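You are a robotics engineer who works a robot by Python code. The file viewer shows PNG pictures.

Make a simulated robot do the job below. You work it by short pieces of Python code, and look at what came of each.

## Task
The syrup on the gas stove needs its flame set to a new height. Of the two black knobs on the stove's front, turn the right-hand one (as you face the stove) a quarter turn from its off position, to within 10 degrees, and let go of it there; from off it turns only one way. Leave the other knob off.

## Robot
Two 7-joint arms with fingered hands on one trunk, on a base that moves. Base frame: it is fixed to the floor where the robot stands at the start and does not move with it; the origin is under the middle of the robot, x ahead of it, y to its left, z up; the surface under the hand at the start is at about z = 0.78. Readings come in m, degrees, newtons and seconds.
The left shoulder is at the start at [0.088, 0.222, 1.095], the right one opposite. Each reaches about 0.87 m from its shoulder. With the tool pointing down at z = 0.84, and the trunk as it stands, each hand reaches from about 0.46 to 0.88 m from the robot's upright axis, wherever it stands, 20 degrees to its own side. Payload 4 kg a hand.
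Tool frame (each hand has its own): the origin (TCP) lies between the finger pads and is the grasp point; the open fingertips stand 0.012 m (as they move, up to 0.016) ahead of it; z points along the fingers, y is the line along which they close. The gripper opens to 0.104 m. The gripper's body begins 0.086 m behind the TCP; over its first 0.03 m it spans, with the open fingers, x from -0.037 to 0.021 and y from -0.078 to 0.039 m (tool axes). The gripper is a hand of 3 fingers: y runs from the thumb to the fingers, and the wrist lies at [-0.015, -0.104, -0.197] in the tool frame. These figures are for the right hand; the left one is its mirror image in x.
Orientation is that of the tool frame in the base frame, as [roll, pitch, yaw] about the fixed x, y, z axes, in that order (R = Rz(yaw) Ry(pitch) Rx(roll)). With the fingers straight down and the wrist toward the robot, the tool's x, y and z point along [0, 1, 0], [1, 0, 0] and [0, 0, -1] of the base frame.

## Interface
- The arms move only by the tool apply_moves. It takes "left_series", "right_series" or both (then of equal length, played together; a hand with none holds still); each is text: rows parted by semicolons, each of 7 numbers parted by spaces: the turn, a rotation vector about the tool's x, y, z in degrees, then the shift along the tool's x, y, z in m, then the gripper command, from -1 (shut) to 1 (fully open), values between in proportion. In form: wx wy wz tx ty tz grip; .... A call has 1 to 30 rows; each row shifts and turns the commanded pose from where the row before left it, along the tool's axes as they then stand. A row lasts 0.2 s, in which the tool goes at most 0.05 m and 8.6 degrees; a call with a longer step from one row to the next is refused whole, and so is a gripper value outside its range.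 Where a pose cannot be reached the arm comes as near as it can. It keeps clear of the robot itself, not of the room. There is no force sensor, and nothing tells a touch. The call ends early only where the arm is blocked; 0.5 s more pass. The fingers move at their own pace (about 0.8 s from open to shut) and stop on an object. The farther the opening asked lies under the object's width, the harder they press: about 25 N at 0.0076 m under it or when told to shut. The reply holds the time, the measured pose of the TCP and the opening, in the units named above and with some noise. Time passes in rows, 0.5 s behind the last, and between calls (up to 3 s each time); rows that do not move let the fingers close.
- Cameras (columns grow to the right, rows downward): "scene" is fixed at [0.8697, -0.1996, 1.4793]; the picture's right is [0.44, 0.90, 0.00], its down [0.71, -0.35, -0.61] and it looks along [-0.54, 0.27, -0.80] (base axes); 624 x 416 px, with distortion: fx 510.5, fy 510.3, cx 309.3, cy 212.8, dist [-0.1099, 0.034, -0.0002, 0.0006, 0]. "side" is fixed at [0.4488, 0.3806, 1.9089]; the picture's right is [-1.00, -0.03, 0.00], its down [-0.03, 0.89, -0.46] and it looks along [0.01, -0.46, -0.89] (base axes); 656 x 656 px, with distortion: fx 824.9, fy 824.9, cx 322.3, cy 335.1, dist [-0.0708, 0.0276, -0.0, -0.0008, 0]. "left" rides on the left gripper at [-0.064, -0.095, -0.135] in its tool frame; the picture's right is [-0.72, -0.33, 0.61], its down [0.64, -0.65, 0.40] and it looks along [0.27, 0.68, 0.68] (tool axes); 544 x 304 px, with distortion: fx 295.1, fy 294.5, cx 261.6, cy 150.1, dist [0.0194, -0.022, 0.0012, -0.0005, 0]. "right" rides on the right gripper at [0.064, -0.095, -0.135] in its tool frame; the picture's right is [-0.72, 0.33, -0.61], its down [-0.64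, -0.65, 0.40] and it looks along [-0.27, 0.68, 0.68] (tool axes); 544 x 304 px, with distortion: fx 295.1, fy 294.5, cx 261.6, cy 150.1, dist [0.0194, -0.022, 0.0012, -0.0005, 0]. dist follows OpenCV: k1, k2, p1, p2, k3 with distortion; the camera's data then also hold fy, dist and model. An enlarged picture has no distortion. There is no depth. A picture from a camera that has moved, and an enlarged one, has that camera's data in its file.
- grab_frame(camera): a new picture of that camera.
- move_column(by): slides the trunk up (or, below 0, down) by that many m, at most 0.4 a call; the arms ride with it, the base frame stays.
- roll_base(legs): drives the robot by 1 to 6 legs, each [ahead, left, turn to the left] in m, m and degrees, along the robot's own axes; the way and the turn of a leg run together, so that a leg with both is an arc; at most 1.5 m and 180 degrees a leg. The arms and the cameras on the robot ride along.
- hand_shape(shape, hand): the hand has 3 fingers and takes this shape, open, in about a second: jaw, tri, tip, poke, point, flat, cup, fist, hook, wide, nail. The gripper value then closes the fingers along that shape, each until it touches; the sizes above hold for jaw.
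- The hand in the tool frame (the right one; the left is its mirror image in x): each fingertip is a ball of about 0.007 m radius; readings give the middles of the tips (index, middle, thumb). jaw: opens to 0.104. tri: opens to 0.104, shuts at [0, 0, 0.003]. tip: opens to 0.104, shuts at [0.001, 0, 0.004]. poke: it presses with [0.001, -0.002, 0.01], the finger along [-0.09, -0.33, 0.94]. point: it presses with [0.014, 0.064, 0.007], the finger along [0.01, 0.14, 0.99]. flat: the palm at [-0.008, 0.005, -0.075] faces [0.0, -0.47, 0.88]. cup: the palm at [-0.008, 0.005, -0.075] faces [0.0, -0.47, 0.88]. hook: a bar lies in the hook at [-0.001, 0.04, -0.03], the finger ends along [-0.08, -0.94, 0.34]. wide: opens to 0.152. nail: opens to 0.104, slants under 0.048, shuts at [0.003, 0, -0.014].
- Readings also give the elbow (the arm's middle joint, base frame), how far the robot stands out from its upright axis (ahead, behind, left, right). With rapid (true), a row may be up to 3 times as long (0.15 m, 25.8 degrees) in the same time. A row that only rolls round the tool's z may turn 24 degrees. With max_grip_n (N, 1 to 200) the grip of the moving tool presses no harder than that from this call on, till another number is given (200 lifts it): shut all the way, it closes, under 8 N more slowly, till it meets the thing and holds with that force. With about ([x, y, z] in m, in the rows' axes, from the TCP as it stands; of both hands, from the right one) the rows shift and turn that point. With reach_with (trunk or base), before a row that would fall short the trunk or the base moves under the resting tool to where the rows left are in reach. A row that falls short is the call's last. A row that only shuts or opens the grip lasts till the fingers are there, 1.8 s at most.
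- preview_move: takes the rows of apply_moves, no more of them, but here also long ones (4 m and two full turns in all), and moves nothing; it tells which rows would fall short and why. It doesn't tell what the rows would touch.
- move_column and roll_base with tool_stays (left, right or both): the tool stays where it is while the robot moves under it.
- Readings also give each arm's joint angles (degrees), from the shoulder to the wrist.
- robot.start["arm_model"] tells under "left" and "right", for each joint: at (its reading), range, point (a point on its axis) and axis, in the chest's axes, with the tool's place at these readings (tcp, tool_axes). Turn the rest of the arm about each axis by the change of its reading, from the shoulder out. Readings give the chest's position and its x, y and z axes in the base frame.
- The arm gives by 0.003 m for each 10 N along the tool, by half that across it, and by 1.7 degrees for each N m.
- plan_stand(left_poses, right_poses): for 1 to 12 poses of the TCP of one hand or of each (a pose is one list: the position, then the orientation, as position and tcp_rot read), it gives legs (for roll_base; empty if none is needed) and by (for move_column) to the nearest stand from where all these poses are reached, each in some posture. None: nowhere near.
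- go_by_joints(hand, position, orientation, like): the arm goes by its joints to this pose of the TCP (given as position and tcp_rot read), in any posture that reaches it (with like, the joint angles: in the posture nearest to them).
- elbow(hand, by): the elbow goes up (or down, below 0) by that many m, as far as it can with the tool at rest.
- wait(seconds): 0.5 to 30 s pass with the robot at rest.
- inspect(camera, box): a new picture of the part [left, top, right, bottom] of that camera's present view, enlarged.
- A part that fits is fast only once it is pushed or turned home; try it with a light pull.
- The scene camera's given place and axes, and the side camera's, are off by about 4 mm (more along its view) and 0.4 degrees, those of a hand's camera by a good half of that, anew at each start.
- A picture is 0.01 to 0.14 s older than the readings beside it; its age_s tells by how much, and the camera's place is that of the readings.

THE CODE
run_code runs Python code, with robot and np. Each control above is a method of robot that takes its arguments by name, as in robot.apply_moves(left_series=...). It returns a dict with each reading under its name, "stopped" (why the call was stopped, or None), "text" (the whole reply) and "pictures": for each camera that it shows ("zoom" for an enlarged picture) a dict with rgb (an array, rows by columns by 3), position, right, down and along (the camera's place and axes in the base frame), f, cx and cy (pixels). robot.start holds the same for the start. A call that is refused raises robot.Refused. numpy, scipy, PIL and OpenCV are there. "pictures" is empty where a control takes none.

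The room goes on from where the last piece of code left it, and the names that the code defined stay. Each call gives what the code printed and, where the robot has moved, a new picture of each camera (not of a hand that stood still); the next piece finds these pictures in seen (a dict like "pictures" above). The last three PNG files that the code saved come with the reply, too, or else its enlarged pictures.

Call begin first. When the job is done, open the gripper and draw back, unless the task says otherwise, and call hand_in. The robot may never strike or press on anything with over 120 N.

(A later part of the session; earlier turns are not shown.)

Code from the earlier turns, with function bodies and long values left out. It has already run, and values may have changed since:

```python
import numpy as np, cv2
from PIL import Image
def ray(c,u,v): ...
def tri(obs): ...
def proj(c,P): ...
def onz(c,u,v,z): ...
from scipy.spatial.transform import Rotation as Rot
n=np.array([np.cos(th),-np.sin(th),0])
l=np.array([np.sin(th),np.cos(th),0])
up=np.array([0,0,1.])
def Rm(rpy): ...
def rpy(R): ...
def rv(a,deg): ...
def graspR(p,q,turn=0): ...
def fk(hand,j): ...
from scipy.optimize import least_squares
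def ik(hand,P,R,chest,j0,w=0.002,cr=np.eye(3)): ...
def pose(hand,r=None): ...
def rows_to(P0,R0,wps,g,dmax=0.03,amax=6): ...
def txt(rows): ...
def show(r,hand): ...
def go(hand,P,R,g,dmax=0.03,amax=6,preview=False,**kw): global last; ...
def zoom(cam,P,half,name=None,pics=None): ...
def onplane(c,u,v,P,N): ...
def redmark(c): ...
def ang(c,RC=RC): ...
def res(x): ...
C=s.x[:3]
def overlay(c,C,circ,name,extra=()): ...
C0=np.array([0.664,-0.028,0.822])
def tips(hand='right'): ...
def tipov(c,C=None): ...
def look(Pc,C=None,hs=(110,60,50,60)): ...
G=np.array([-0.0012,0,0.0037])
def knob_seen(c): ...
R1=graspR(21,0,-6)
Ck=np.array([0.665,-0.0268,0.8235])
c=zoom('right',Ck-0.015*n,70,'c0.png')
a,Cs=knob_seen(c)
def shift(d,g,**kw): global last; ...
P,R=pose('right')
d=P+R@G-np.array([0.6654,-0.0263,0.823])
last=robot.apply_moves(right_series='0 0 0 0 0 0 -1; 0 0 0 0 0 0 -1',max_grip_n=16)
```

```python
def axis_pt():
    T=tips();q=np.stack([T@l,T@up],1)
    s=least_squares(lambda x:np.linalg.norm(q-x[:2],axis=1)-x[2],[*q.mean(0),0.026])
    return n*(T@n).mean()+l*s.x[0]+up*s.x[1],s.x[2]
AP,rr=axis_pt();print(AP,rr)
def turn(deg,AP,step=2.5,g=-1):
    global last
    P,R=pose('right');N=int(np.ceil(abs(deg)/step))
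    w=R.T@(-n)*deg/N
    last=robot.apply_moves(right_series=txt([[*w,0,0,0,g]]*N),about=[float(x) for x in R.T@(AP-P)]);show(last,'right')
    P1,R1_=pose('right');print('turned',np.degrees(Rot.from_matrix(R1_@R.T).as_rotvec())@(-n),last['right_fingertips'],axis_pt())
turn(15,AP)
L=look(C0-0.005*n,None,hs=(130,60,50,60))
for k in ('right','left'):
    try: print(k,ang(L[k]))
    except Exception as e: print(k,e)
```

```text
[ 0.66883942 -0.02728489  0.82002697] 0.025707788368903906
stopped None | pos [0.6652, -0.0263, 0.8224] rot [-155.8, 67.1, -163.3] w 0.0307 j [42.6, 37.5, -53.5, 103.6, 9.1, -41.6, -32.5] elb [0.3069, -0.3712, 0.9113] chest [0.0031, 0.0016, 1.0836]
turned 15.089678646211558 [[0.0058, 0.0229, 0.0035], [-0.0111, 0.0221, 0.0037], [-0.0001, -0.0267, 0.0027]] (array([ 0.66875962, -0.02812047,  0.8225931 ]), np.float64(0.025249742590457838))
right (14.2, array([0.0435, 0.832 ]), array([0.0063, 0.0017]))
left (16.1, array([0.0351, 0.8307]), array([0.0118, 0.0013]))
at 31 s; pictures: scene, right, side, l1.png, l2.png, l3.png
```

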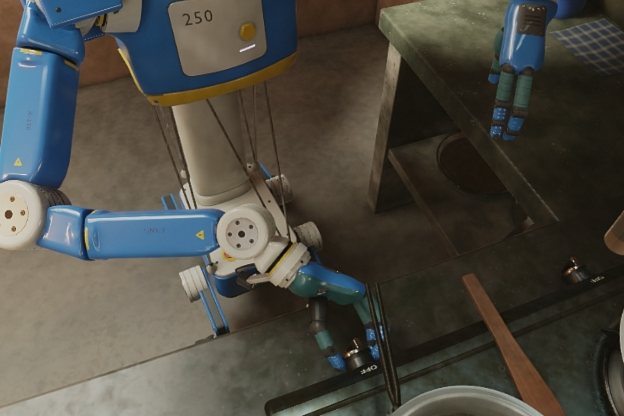

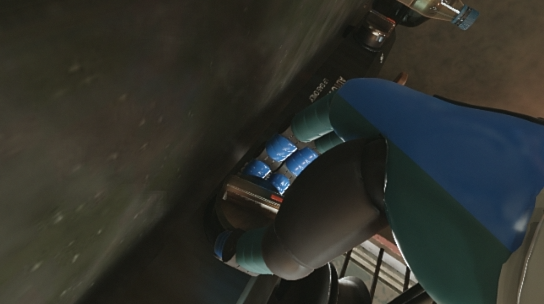

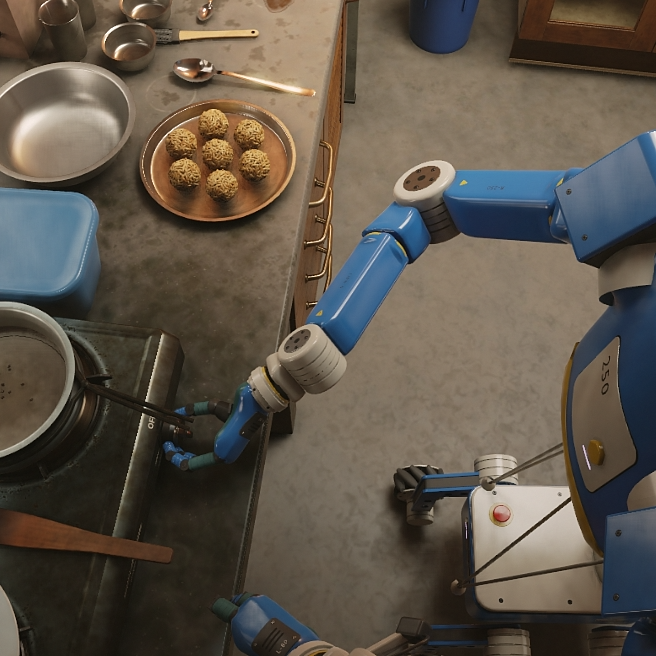

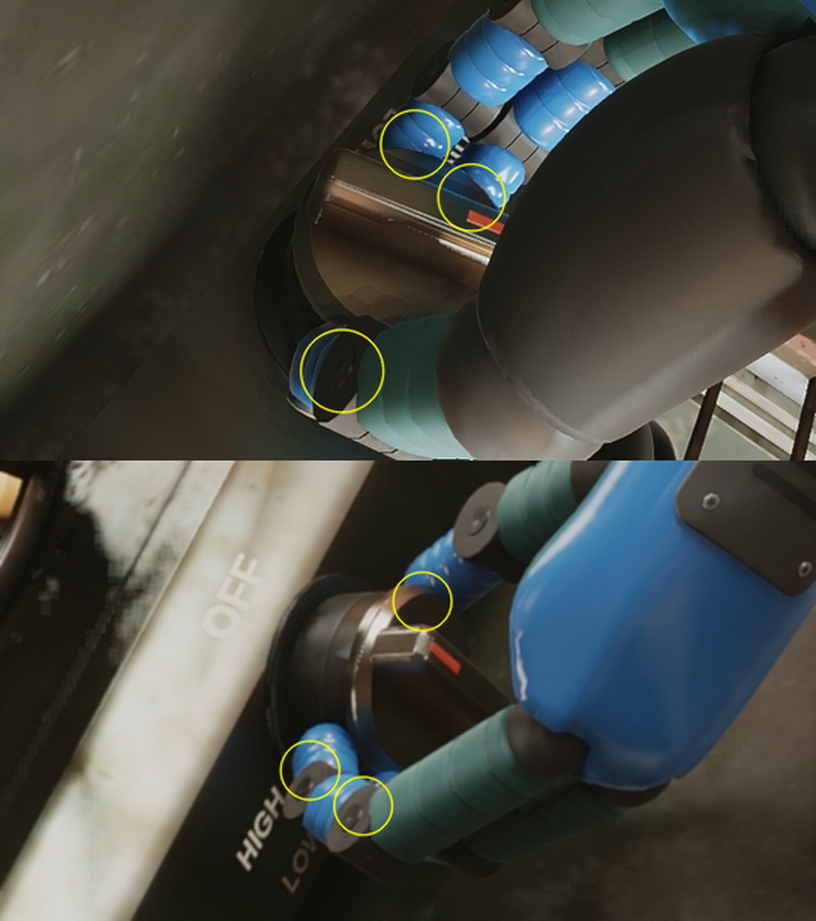

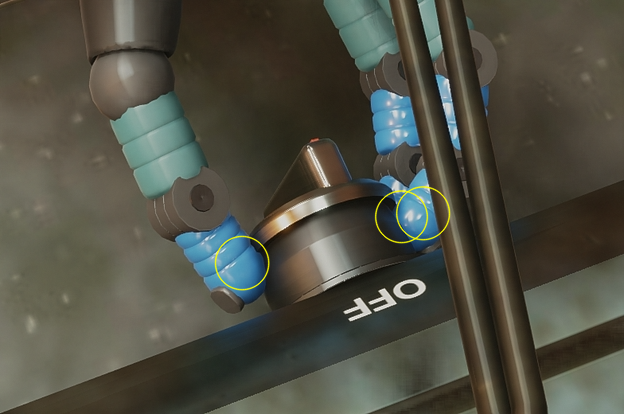

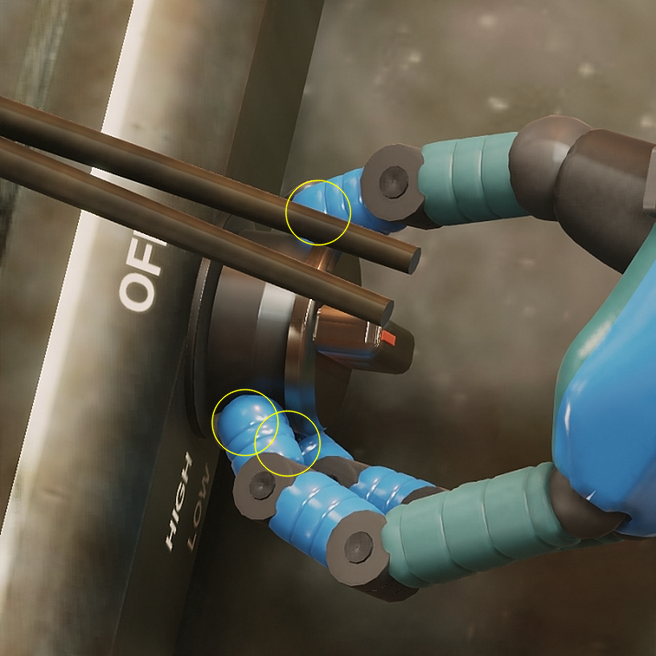

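```python
AP=np.array([0.6688,-0.0276,0.8223])
turn(17,AP)
c=zoom('left',C0,50,'c1.png');print('held',ang(c))
last=robot.apply_moves(right_series='0 0 0 0 0 0 0.05; 0 0 0 0 0 0 0.05');show(last,'right')
turn(-32,AP,step=4,g=0.05)
L=look(C0-0.005*n,None,hs=(130,60,50,60))
for k in ('right','left'):
    try: print(k,ang(L[k]))
    except Exception as e: print(k,e)
P,R=pose('right');d=P+R@G-np.array([0.6654,-0.0263,0.823]);print('grasp point - knob (n,l,up)',d@n,d@l,d@up)
```

```text
stopped None | pos [0.6653, -0.0265, 0.8223] rot [-126.3, 57.2, -136.8] w 0.0307 j [51.3, 36.8, -60.2, 102.6, 14.6, -54.9, -40.7] elb [0.3362, -0.3567, 0.9392] chest [0.0031, 0.0017, 1.0836]
turned 16.706961539096735 [[0.0058, 0.0229, 0.0035], [-0.0111, 0.0221, 0.0037], [-0.0001, -0.0267, 0.0027]] (array([ 0.66885861, -0.02817706,  0.82293591]), np.float64(0.025253603391178023))
held (31.5, array([0.0393, 0.8311]), array([0.0049, 0.0003]))
stopped None | pos [0.6649, -0.0275, 0.8238] rot [-126.2, 57.2, -137.0] w 0.0552 j [51.2, 36.7, -60.2, 102.7, 14.3, -55.3, -40.5] elb [0.3371, -0.3558, 0.9398] chest [0.0027, 0.0015, 1.0836]
stopped None | pos [0.6656, -0.0275, 0.8211] rot [163.8, 68.3, 158.9] w 0.0553 j [33.6, 34.8, -46.1, 102.3, 3.0, -29.0, -25.7] elb [0.2697, -0.3691, 0.8761] chest [0.0022, 0.0014, 1.0841]
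turned -31.8423749439239 [[0.0055, 0.0336, 0.0031], [-0.0107, 0.0352, 0.0032], [-0.0001, -0.0358, 0.003]] (array([ 0.66904744, -0.02882008,  0.82597874]), np.float64(0.035846520506158996))
right (32.6, array([0.0478, 0.8325]), array([0.0089, 0.0015]))
left (32.1, array([0.0383, 0.8288]), array([0.0115, 0.0013]))
grasp point - knob (n,l,up) 0.004204883873856222 -0.0011661652264979368 -0.0020987831765044707
at 36 s; pictures: scene, right, side, l1.png, l2.png, l3.png
```

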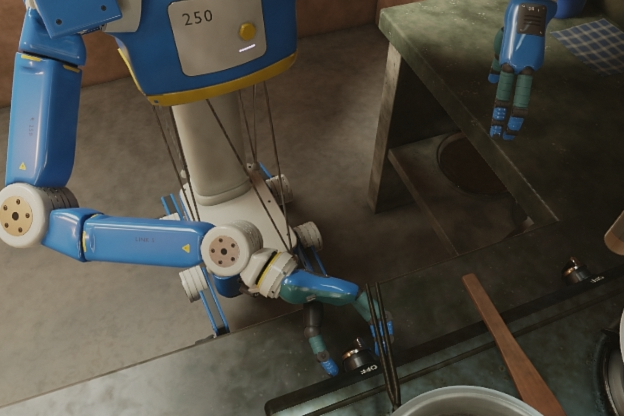

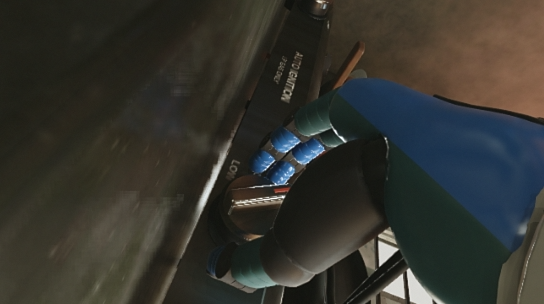

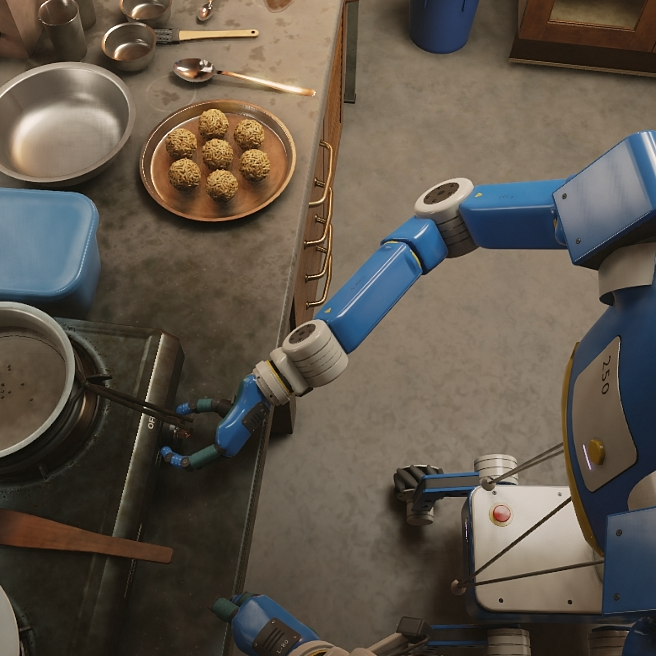

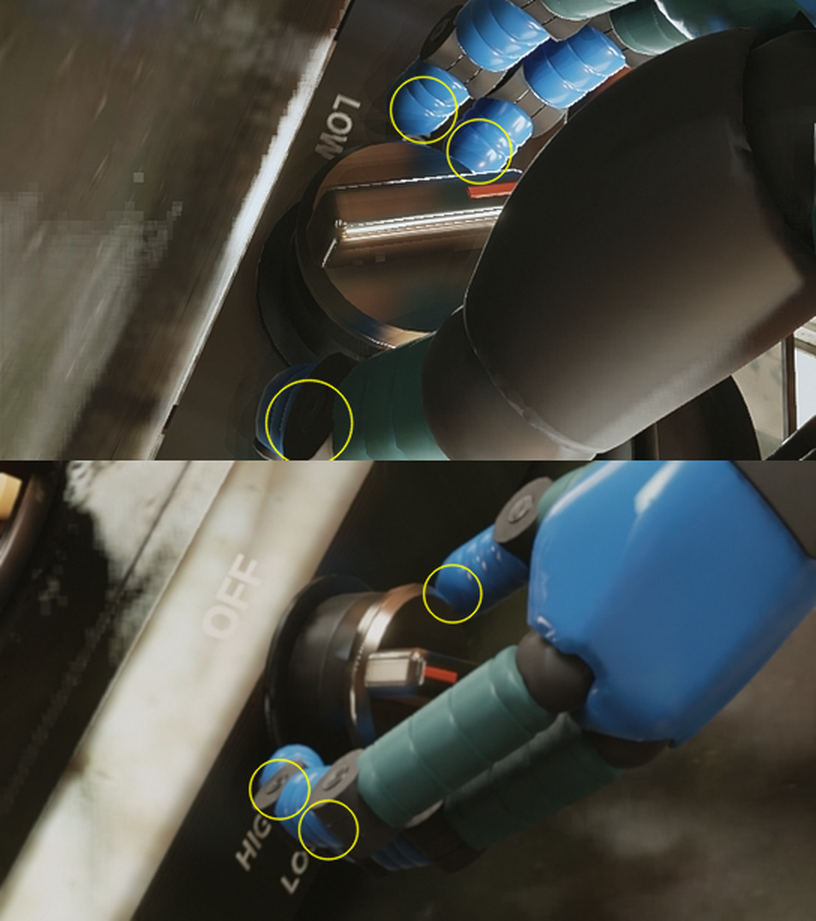

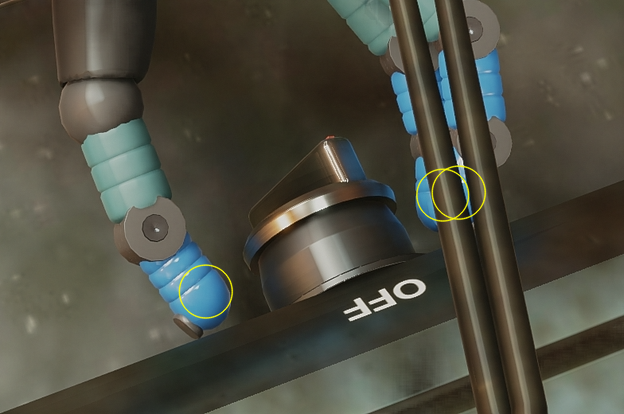

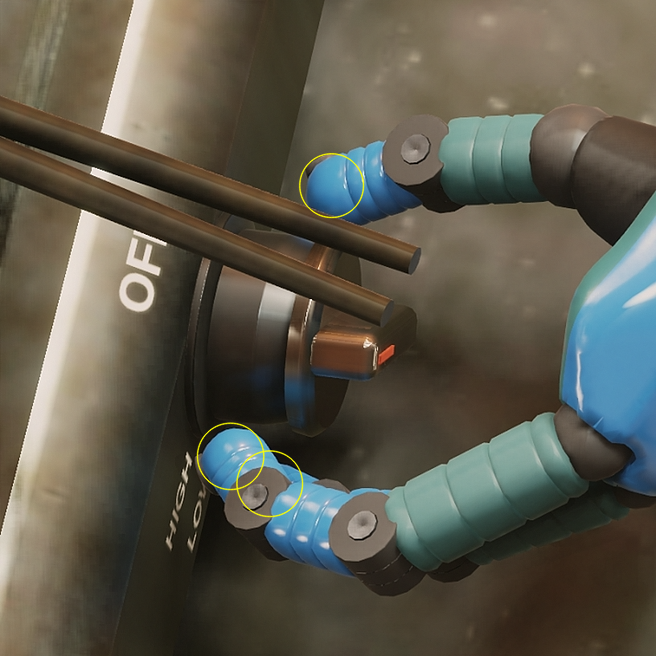

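```python
shift(0.0008*l+0.001*up-0.0003*n,0.05)
last=robot.apply_moves(right_series='0 0 0 0 0 0 -1; 0 0 0 0 0 0 -1',max_grip_n=16);show(last,'right');print(last['right_fingertips'],axis_pt())
turn(29,AP)
last=robot.apply_moves(right_series='0 0 0 0 0 0 0.05; 0 0 0 0 0 0 0.05');show(last,'right')
turn(-29,AP,step=4,g=0.05)
L=look(C0-0.005*n,None,hs=(130,60,50,60))
for k in ('right','left','side'):
    try: print(k,ang(L[k]))
    except Exception as e: print(k,e)
P,R=pose('right');d=P+R@G-np.array([0.6654,-0.0263,0.823]);print('grasp point - knob (n,l,up)',d@n,d@l,d@up)
```

```text
stopped None | pos [0.6648, -0.0255, 0.8214] rot [163.8, 68.3, 158.9] w 0.0553 j [33.7, 34.7, -46.1, 102.3, 2.9, -29.1, -25.7] elb [0.2726, -0.3719, 0.8744] chest [0.0022, 0.0014, 1.0841]
stopped None | pos [0.6666, -0.0257, 0.821] rot [164.0, 68.4, 159.1] w 0.033 j [33.8, 34.7, -46.2, 102.1, 2.9, -28.9, -25.7] elb [0.2726, -0.3719, 0.8744] chest [0.0031, 0.002, 1.0829]
[[0.006, 0.0217, 0.0036], [-0.0109, 0.023, 0.0041], [-0.0001, -0.0265, 0.0025]] (array([ 0.6701831 , -0.02791341,  0.82370805]), np.float64(0.02522055897316727))
stopped None | pos [0.6665, -0.0277, 0.8204] rot [-130.6, 59.4, -140.9] w 0.0337 j [49.9, 37.2, -59.3, 102.8, 13.5, -52.7, -38.7] elb [0.3312, -0.3623, 0.9373] chest [0.0038, 0.0016, 1.0843]
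turned 28.559756737473936 [[0.006, 0.0217, 0.0036], [-0.0109, 0.023, 0.0041], [-0.0009, -0.0253, 0.0023]] (array([ 0.67033606, -0.02782679,  0.82332584]), np.float64(0.024577788451807782))
stopped None | pos [0.6644, -0.0284, 0.8217] rot [-130.5, 59.4, -140.8] w 0.0545 j [49.9, 37.0, -59.3, 103.0, 13.4, -53.1, -38.6] elb [0.3337, -0.3594, 0.9347] chest [0.0043, 0.0014, 1.0835]
stopped None | pos [0.6652, -0.027, 0.8223] rot [164.1, 68.1, 159.3] w 0.0545 j [34.0, 35.2, -46.4, 102.4, 3.3, -29.0, -25.4] elb [0.2741, -0.371, 0.8739] chest [0.0044, 0.0013, 1.0835]
turned -28.637963213994176 [[0.0056, 0.0358, 0.004], [-0.0106, 0.0348, 0.0038], [-0.001, -0.0361, 0.0031]] (array([ 0.66932519, -0.02724659,  0.82089198]), np.float64(0.036153152385070615))
right (59.9, array([0.0513, 0.8291]), array([0.0117, 0.0016]))
left attempt to get argmax of an empty sequence
side (55.1, array([0.0446, 0.8098]), array([0.012 , 0.0033]))
grasp point - knob (n,l,up) 0.003755579243110114 -0.0007011134447215036 -0.0009138522016244321
at 44 s; pictures: scene, side, l1.png, l2.png, l3.png
```

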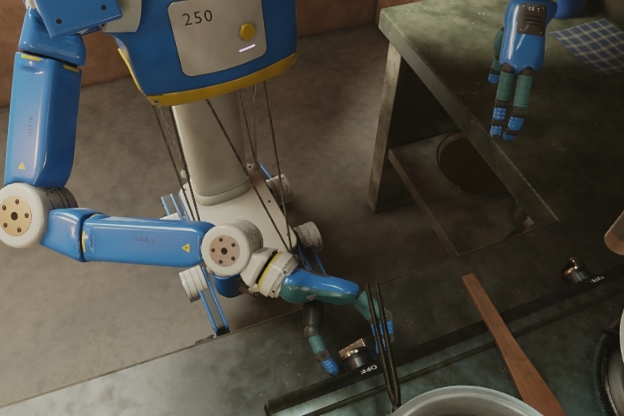

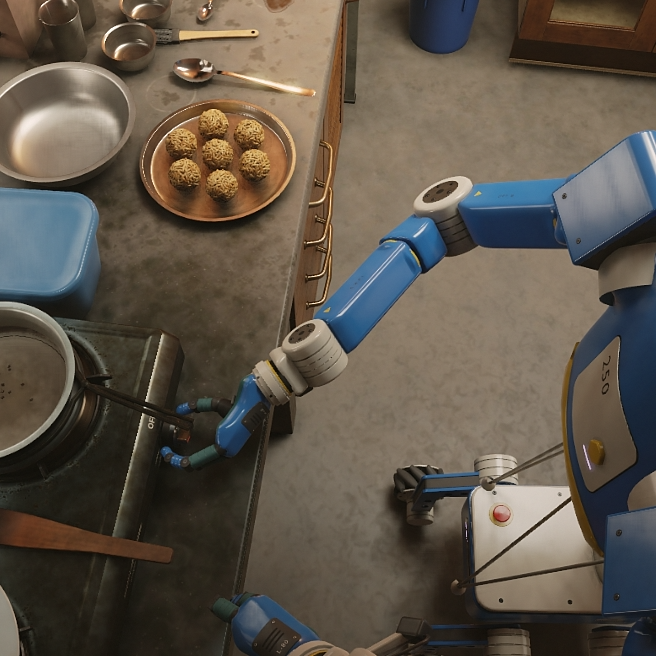

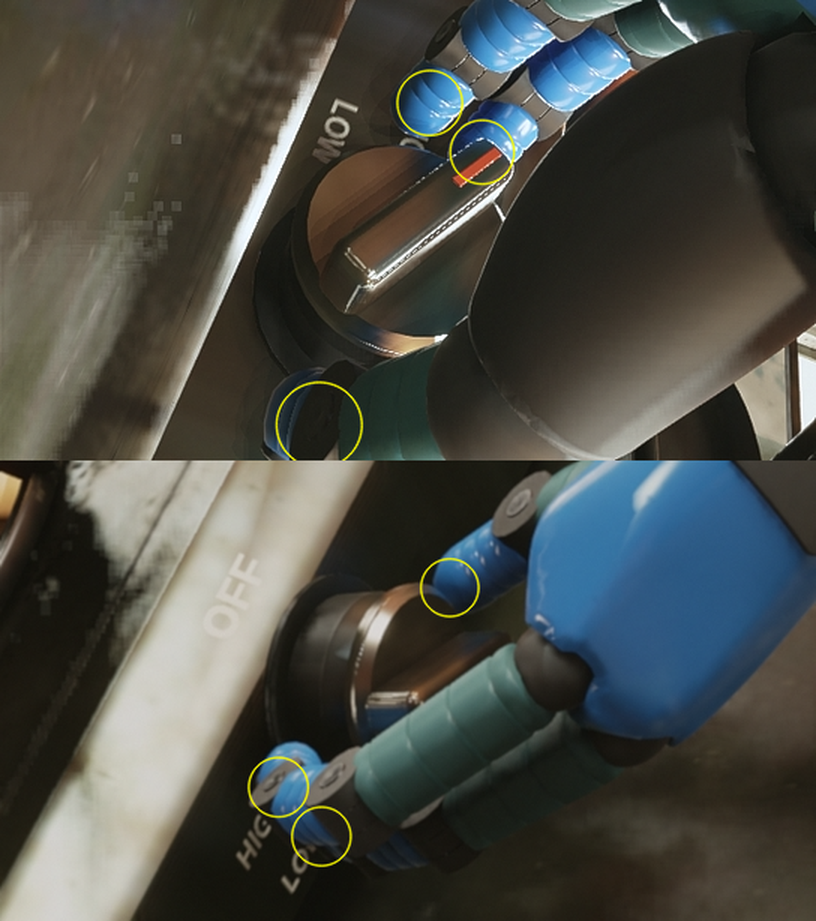

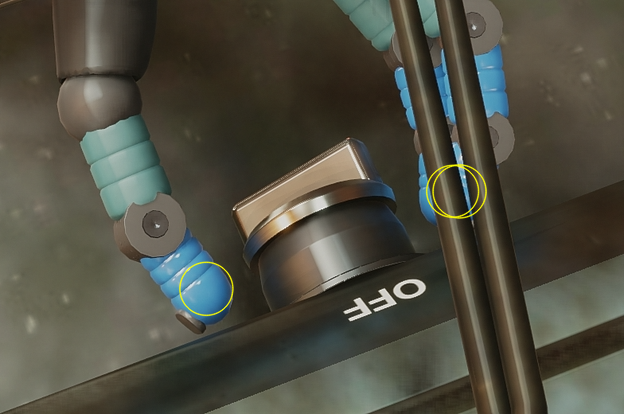

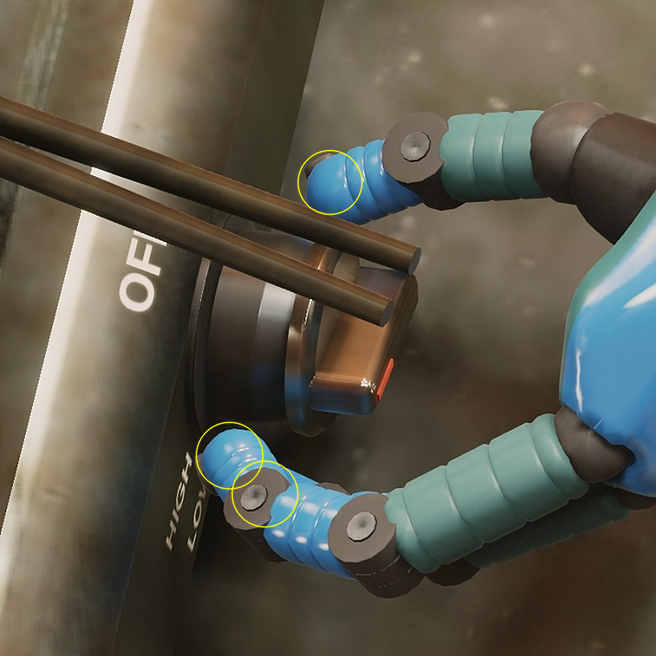

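```python
last=robot.apply_moves(right_series='0 0 0 0 0 0 -1; 0 0 0 0 0 0 -1',max_grip_n=16);show(last,'right');print(last['right_fingertips'],axis_pt())
turn(30.5,AP)
last=robot.apply_moves(right_series='0 0 0 0 0 0 0.1; 0 0 0 0 0 0 0.1');show(last,'right')
turn(-24,AP,step=4,g=0.1)
L=look(C0-0.005*n,None,hs=(130,60,50,60))
for k in ('right',):
    try: print(k,ang(L[k]))
    except Exception as e: print(k,e)
```

```text
stopped None | pos [0.6655, -0.0271, 0.8212] rot [163.3, 68.0, 158.8] w 0.0337 j [33.9, 35.2, -46.4, 102.2, 3.3, -28.6, -25.3] elb [0.272, -0.3722, 0.8765] chest [0.0027, 0.001, 1.0839]
[[0.0058, 0.0233, 0.0044], [-0.0116, 0.0232, 0.0043], [-0.0003, -0.0257, 0.0033]] (array([ 0.66985522, -0.0282281 ,  0.82214148]), np.float64(0.025188420708846894))
stopped None | pos [0.665, -0.0273, 0.8223] rot [-128.4, 58.3, -138.8] w 0.0324 j [50.8, 37.1, -60.1, 102.7, 14.0, -53.6, -39.3] elb [0.3357, -0.36, 0.9391] chest [0.0029, 0.0007, 1.0839]
turned 30.498007501205134 [[0.0058, 0.0233, 0.0044], [-0.011, 0.0225, 0.0032], [-0.0003, -0.0257, 0.0033]] (array([ 0.66896004, -0.02841159,  0.82249759]), np.float64(0.024989560542251297))
stopped None | pos [0.6642, -0.0259, 0.8224] rot [-128.5, 58.2, -138.9] w 0.0581 j [50.8, 37.0, -60.1, 102.8, 14.0, -53.9, -39.2] elb [0.3357, -0.36, 0.9391] chest [0.0032, 0.0012, 1.0846]
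stopped None | pos [0.6647, -0.0292, 0.8221] rot [-179.2, 68.8, 174.8] w 0.0581 j [37.7, 36.9, -49.7, 103.4, 5.8, -34.5, -27.8] elb [0.2873, -0.3787, 0.8918] chest [0.0032, 0.0011, 1.0846]
turned -24.066488695757933 [[0.0053, 0.0355, 0.0038], [-0.0113, 0.0359, 0.0044], [0.0001, -0.0368, 0.0031]] (array([ 0.66890803, -0.02985107,  0.82431782]), np.float64(0.03673403347054835))
right (90.1, array([0.0538, 0.8226]), array([0.0118, 0.0016]))
at 52 s; pictures: scene, right, side, l1.png, l2.png, l3.png
```

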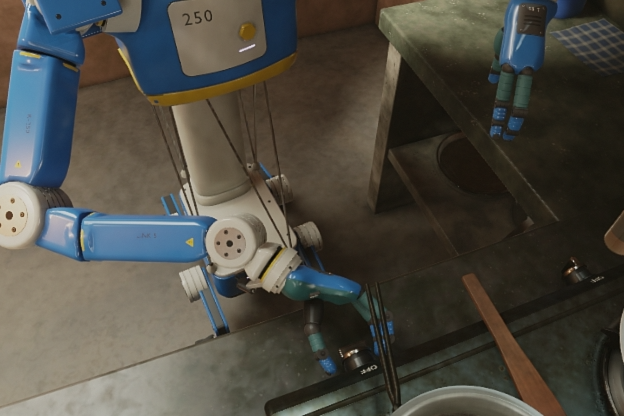

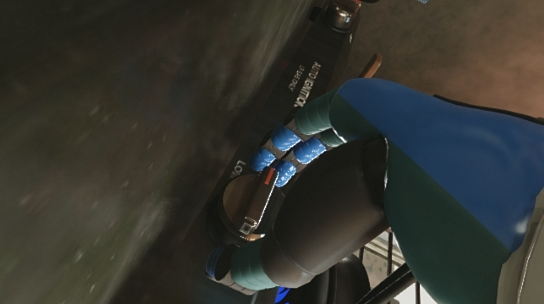

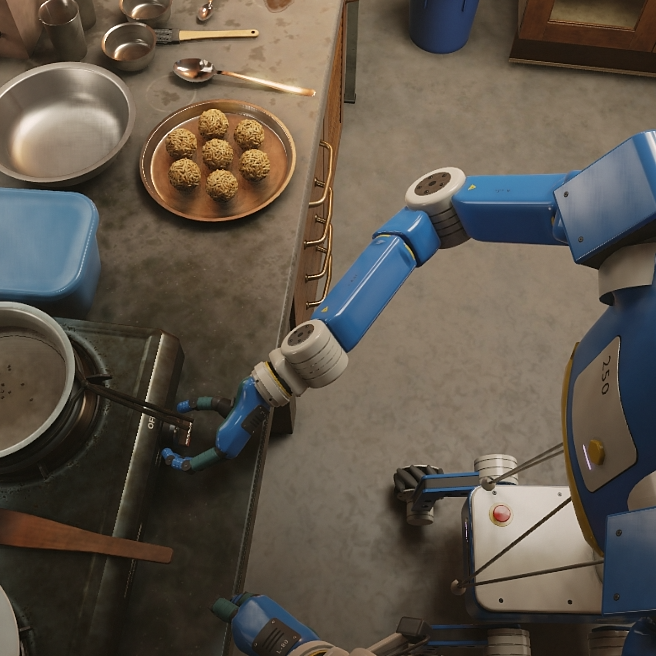

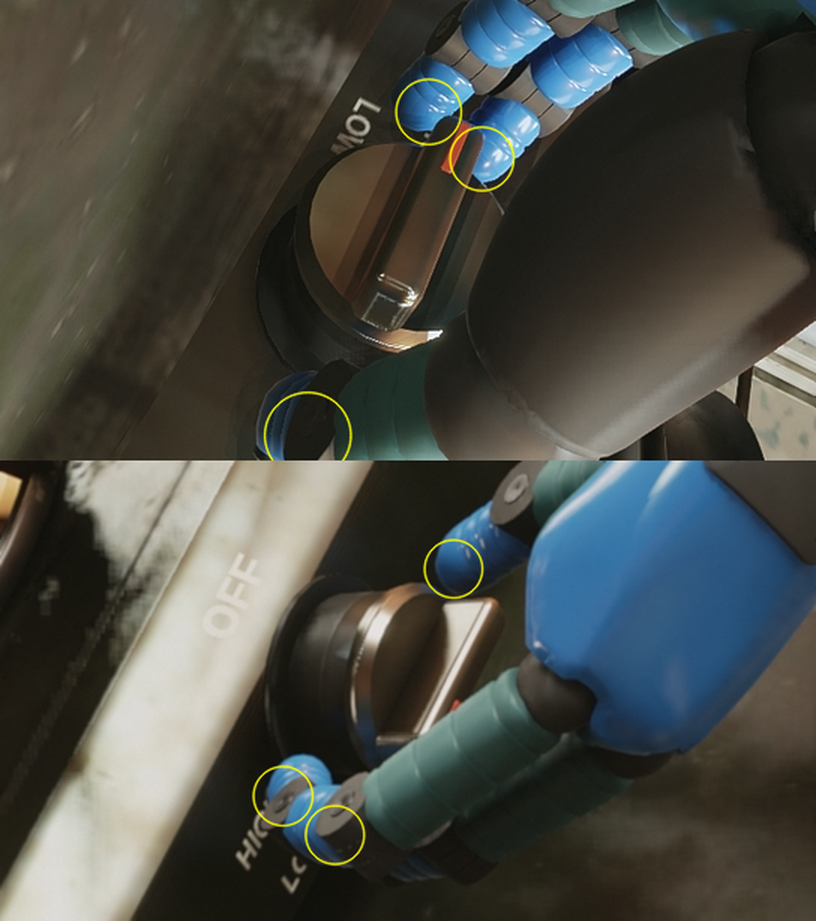

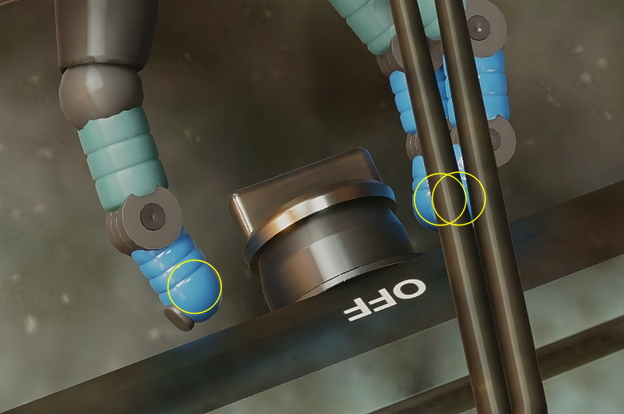

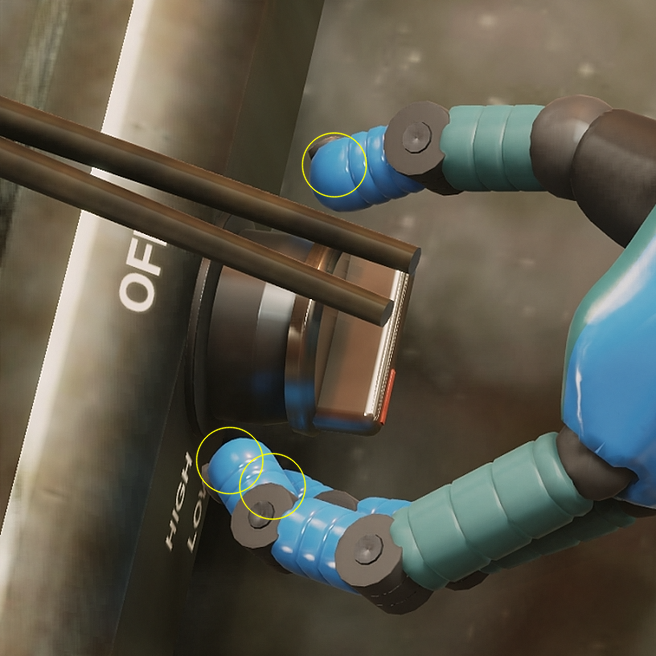

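```python
last=robot.apply_moves(right_series='0 0 0 0 0 0 0.35; 0 0 0 0 0 0 0.35');show(last,'right')
P,R=pose('right')
go('right',P-0.06*n+0.002*l+0.003*up,R,0.35,dmax=0.008)
P,R=pose('right')
go('right',P-0.06*n+0.04*up,R,1,dmax=0.02)
last=robot.wait(seconds=3)
c1=zoom('right',C0,60);c2=zoom('left',C0,50)
print('right cam',ang(c1),'left cam',ang(c2))
KL=np.array([0.6843,0.3324,0.834])
c3=zoom('right',KL,46);print('other knob',ang(c3,KL))
c4=zoom('right',[0.78,-0.04,0.88],110)
Image.fromarray(np.vstack([np.hstack([c1['rgb'][:300],c2['rgb'][:300]]),np.hstack([c3['rgb'][:300],c4['rgb'][:300]])])).save('fin.png')
```

```text
stopped None | pos [0.6646, -0.0291, 0.8224] rot [-179.2, 68.9, 174.9] w 0.0703 j [37.7, 36.9, -49.7, 103.4, 5.8, -34.5, -27.8] elb [0.2873, -0.3787, 0.8918] chest [0.0032, 0.001, 1.0846]
stopped None | pos [0.6055, -0.0202, 0.8253] rot [-179.2, 68.9, 174.9] w 0.0704 j [31.4, 37.1, -49.3, 114.6, 0.3, -41.7, -26.8] elb [0.2597, -0.3854, 0.8706] chest [0.0029, 0.001, 1.0846]
  err [ 0.0004  0.0008 -0.0001] [0. 0. 0.]
stopped None | pos [0.5464, -0.0143, 0.8642] rot [-179.2, 68.9, 174.9] w 0.104 j [29.3, 38.4, -49.0, 128.5, -0.5, -53.2, -26.7] elb [0.2466, -0.3915, 0.871] chest [0.0027, 0.0011, 1.0846]
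  err [ 0.0006 -0.0002 -0.0011] [0. 0. 0.]
right cam (90.5, array([0.0526, 0.8218]), array([0.0121, 0.0017])) left cam (89.5, array([0.0441, 0.8181]), array([0.0117, 0.0018]))
other knob (0.5, array([0.4042, 0.8332]), array([0.0117, 0.0027]))
at 59 s; pictures: scene, right, side, fin.png
```

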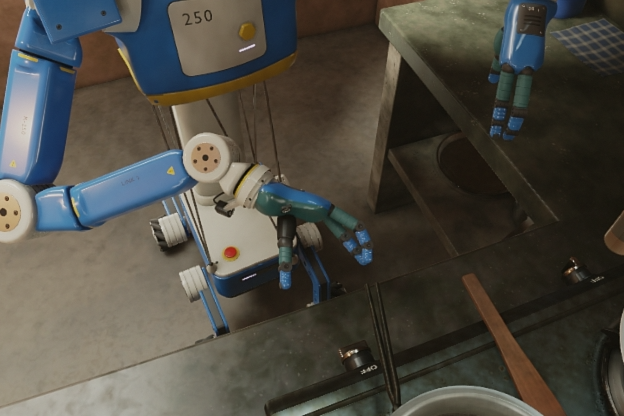

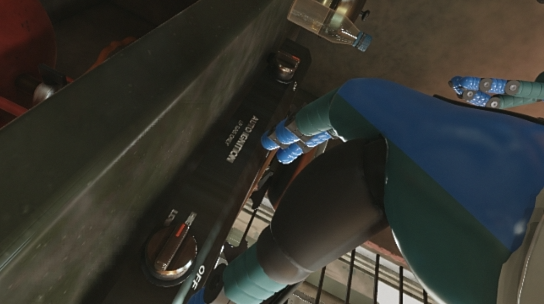

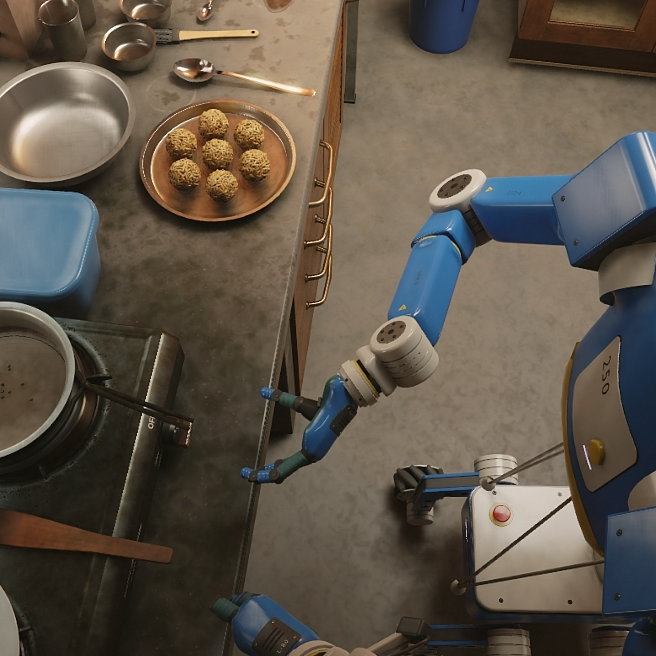

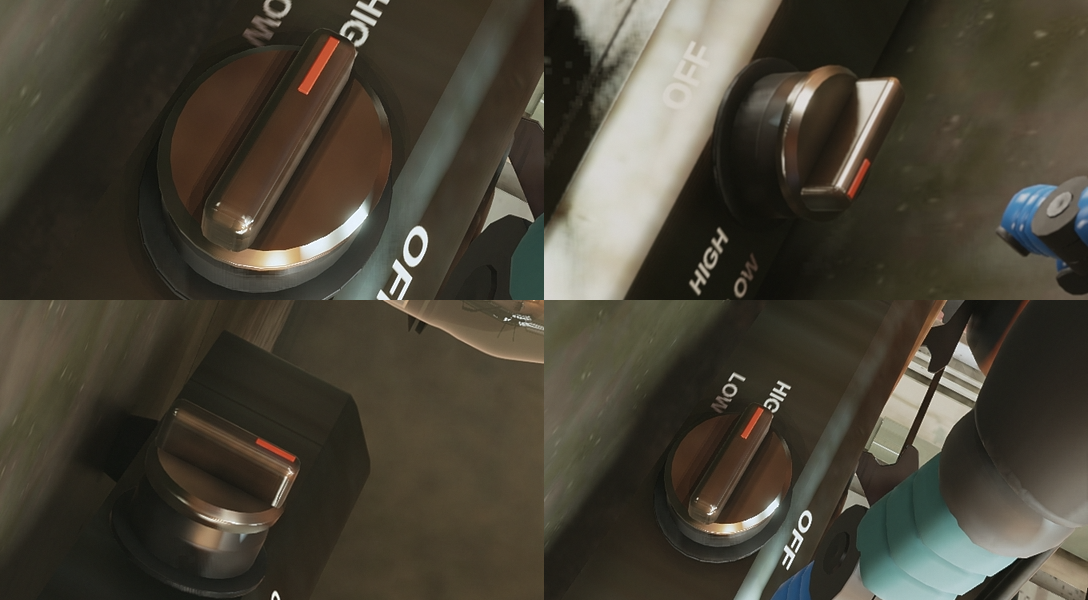

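```python
P,R=pose('right')
go('right',[0.53,-0.12,0.97],R,1,dmax=0.02)
last=robot.wait(seconds=3)
c1=zoom('right',C0,50);c2=zoom('left',C0,50)
print(ang(c1),ang(c2))
c4=zoom('right',[0.80,-0.04,0.88],100);c5=zoom('left',[0.78,-0.02,0.88],80)
Image.fromarray(np.vstack([np.hstack([c1['rgb'][:300],c2['rgb'][:300]]),np.hstack([c4['rgb'][:300],c5['rgb'][:300]])])).save('fin.png')
```

```text
stopped None | pos [0.5294, -0.1198, 0.9717] rot [-179.3, 68.7, 174.9] w 0.104 j [31.0, 65.0, -31.8, 142.9, 25.5, -50.6, -24.1] elb [0.2195, -0.4932, 0.9817] chest [0.0019, 0.0001, 1.0844]
  err [-0.0006  0.0002  0.0017] [0.05 0.2  0.09]
(90.6, array([0.0538, 0.8227]), array([0.0122, 0.0019])) (89.4, array([0.0464, 0.8218]), array([0.0112, 0.0019]))
at 64 s; pictures: scene, right, side, fin.png
```

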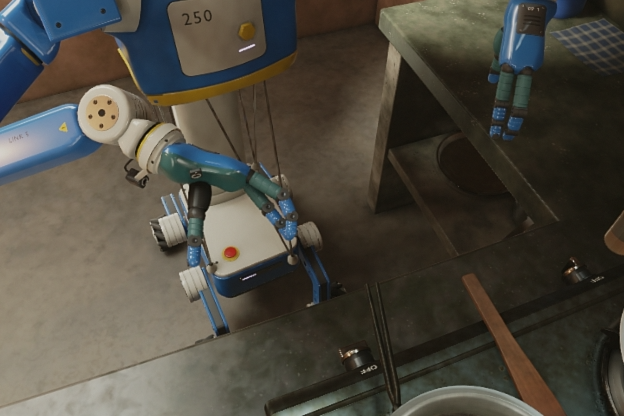

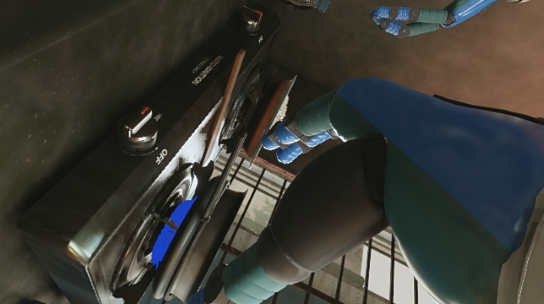

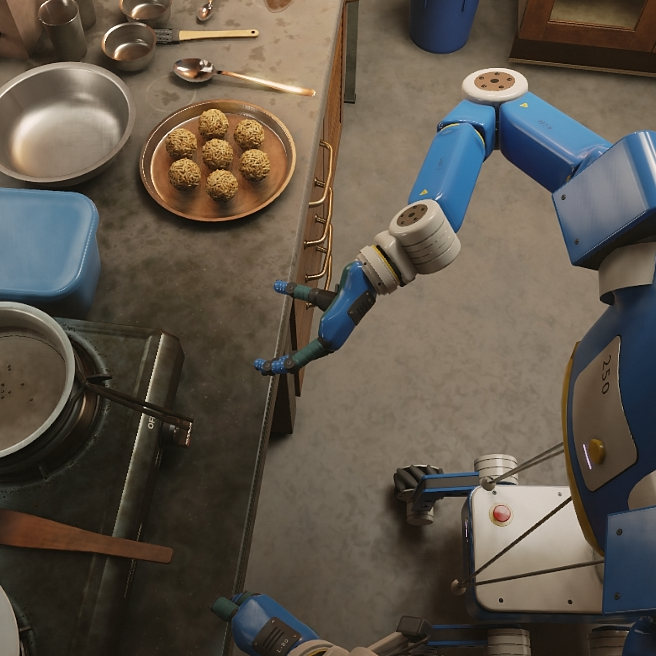

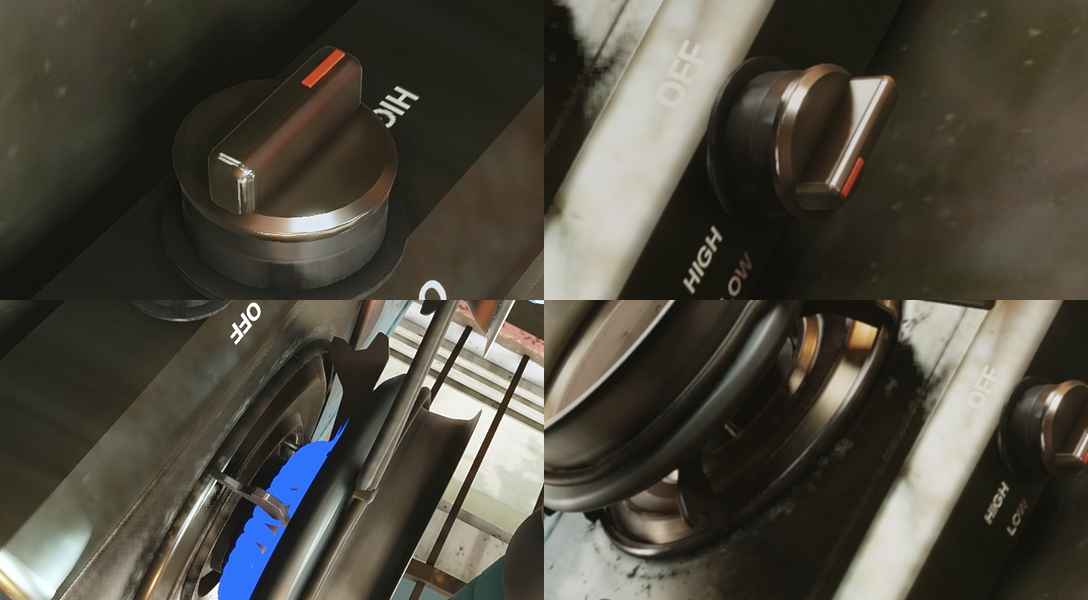

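Request:
hand_in()

```text
Handed in.
```

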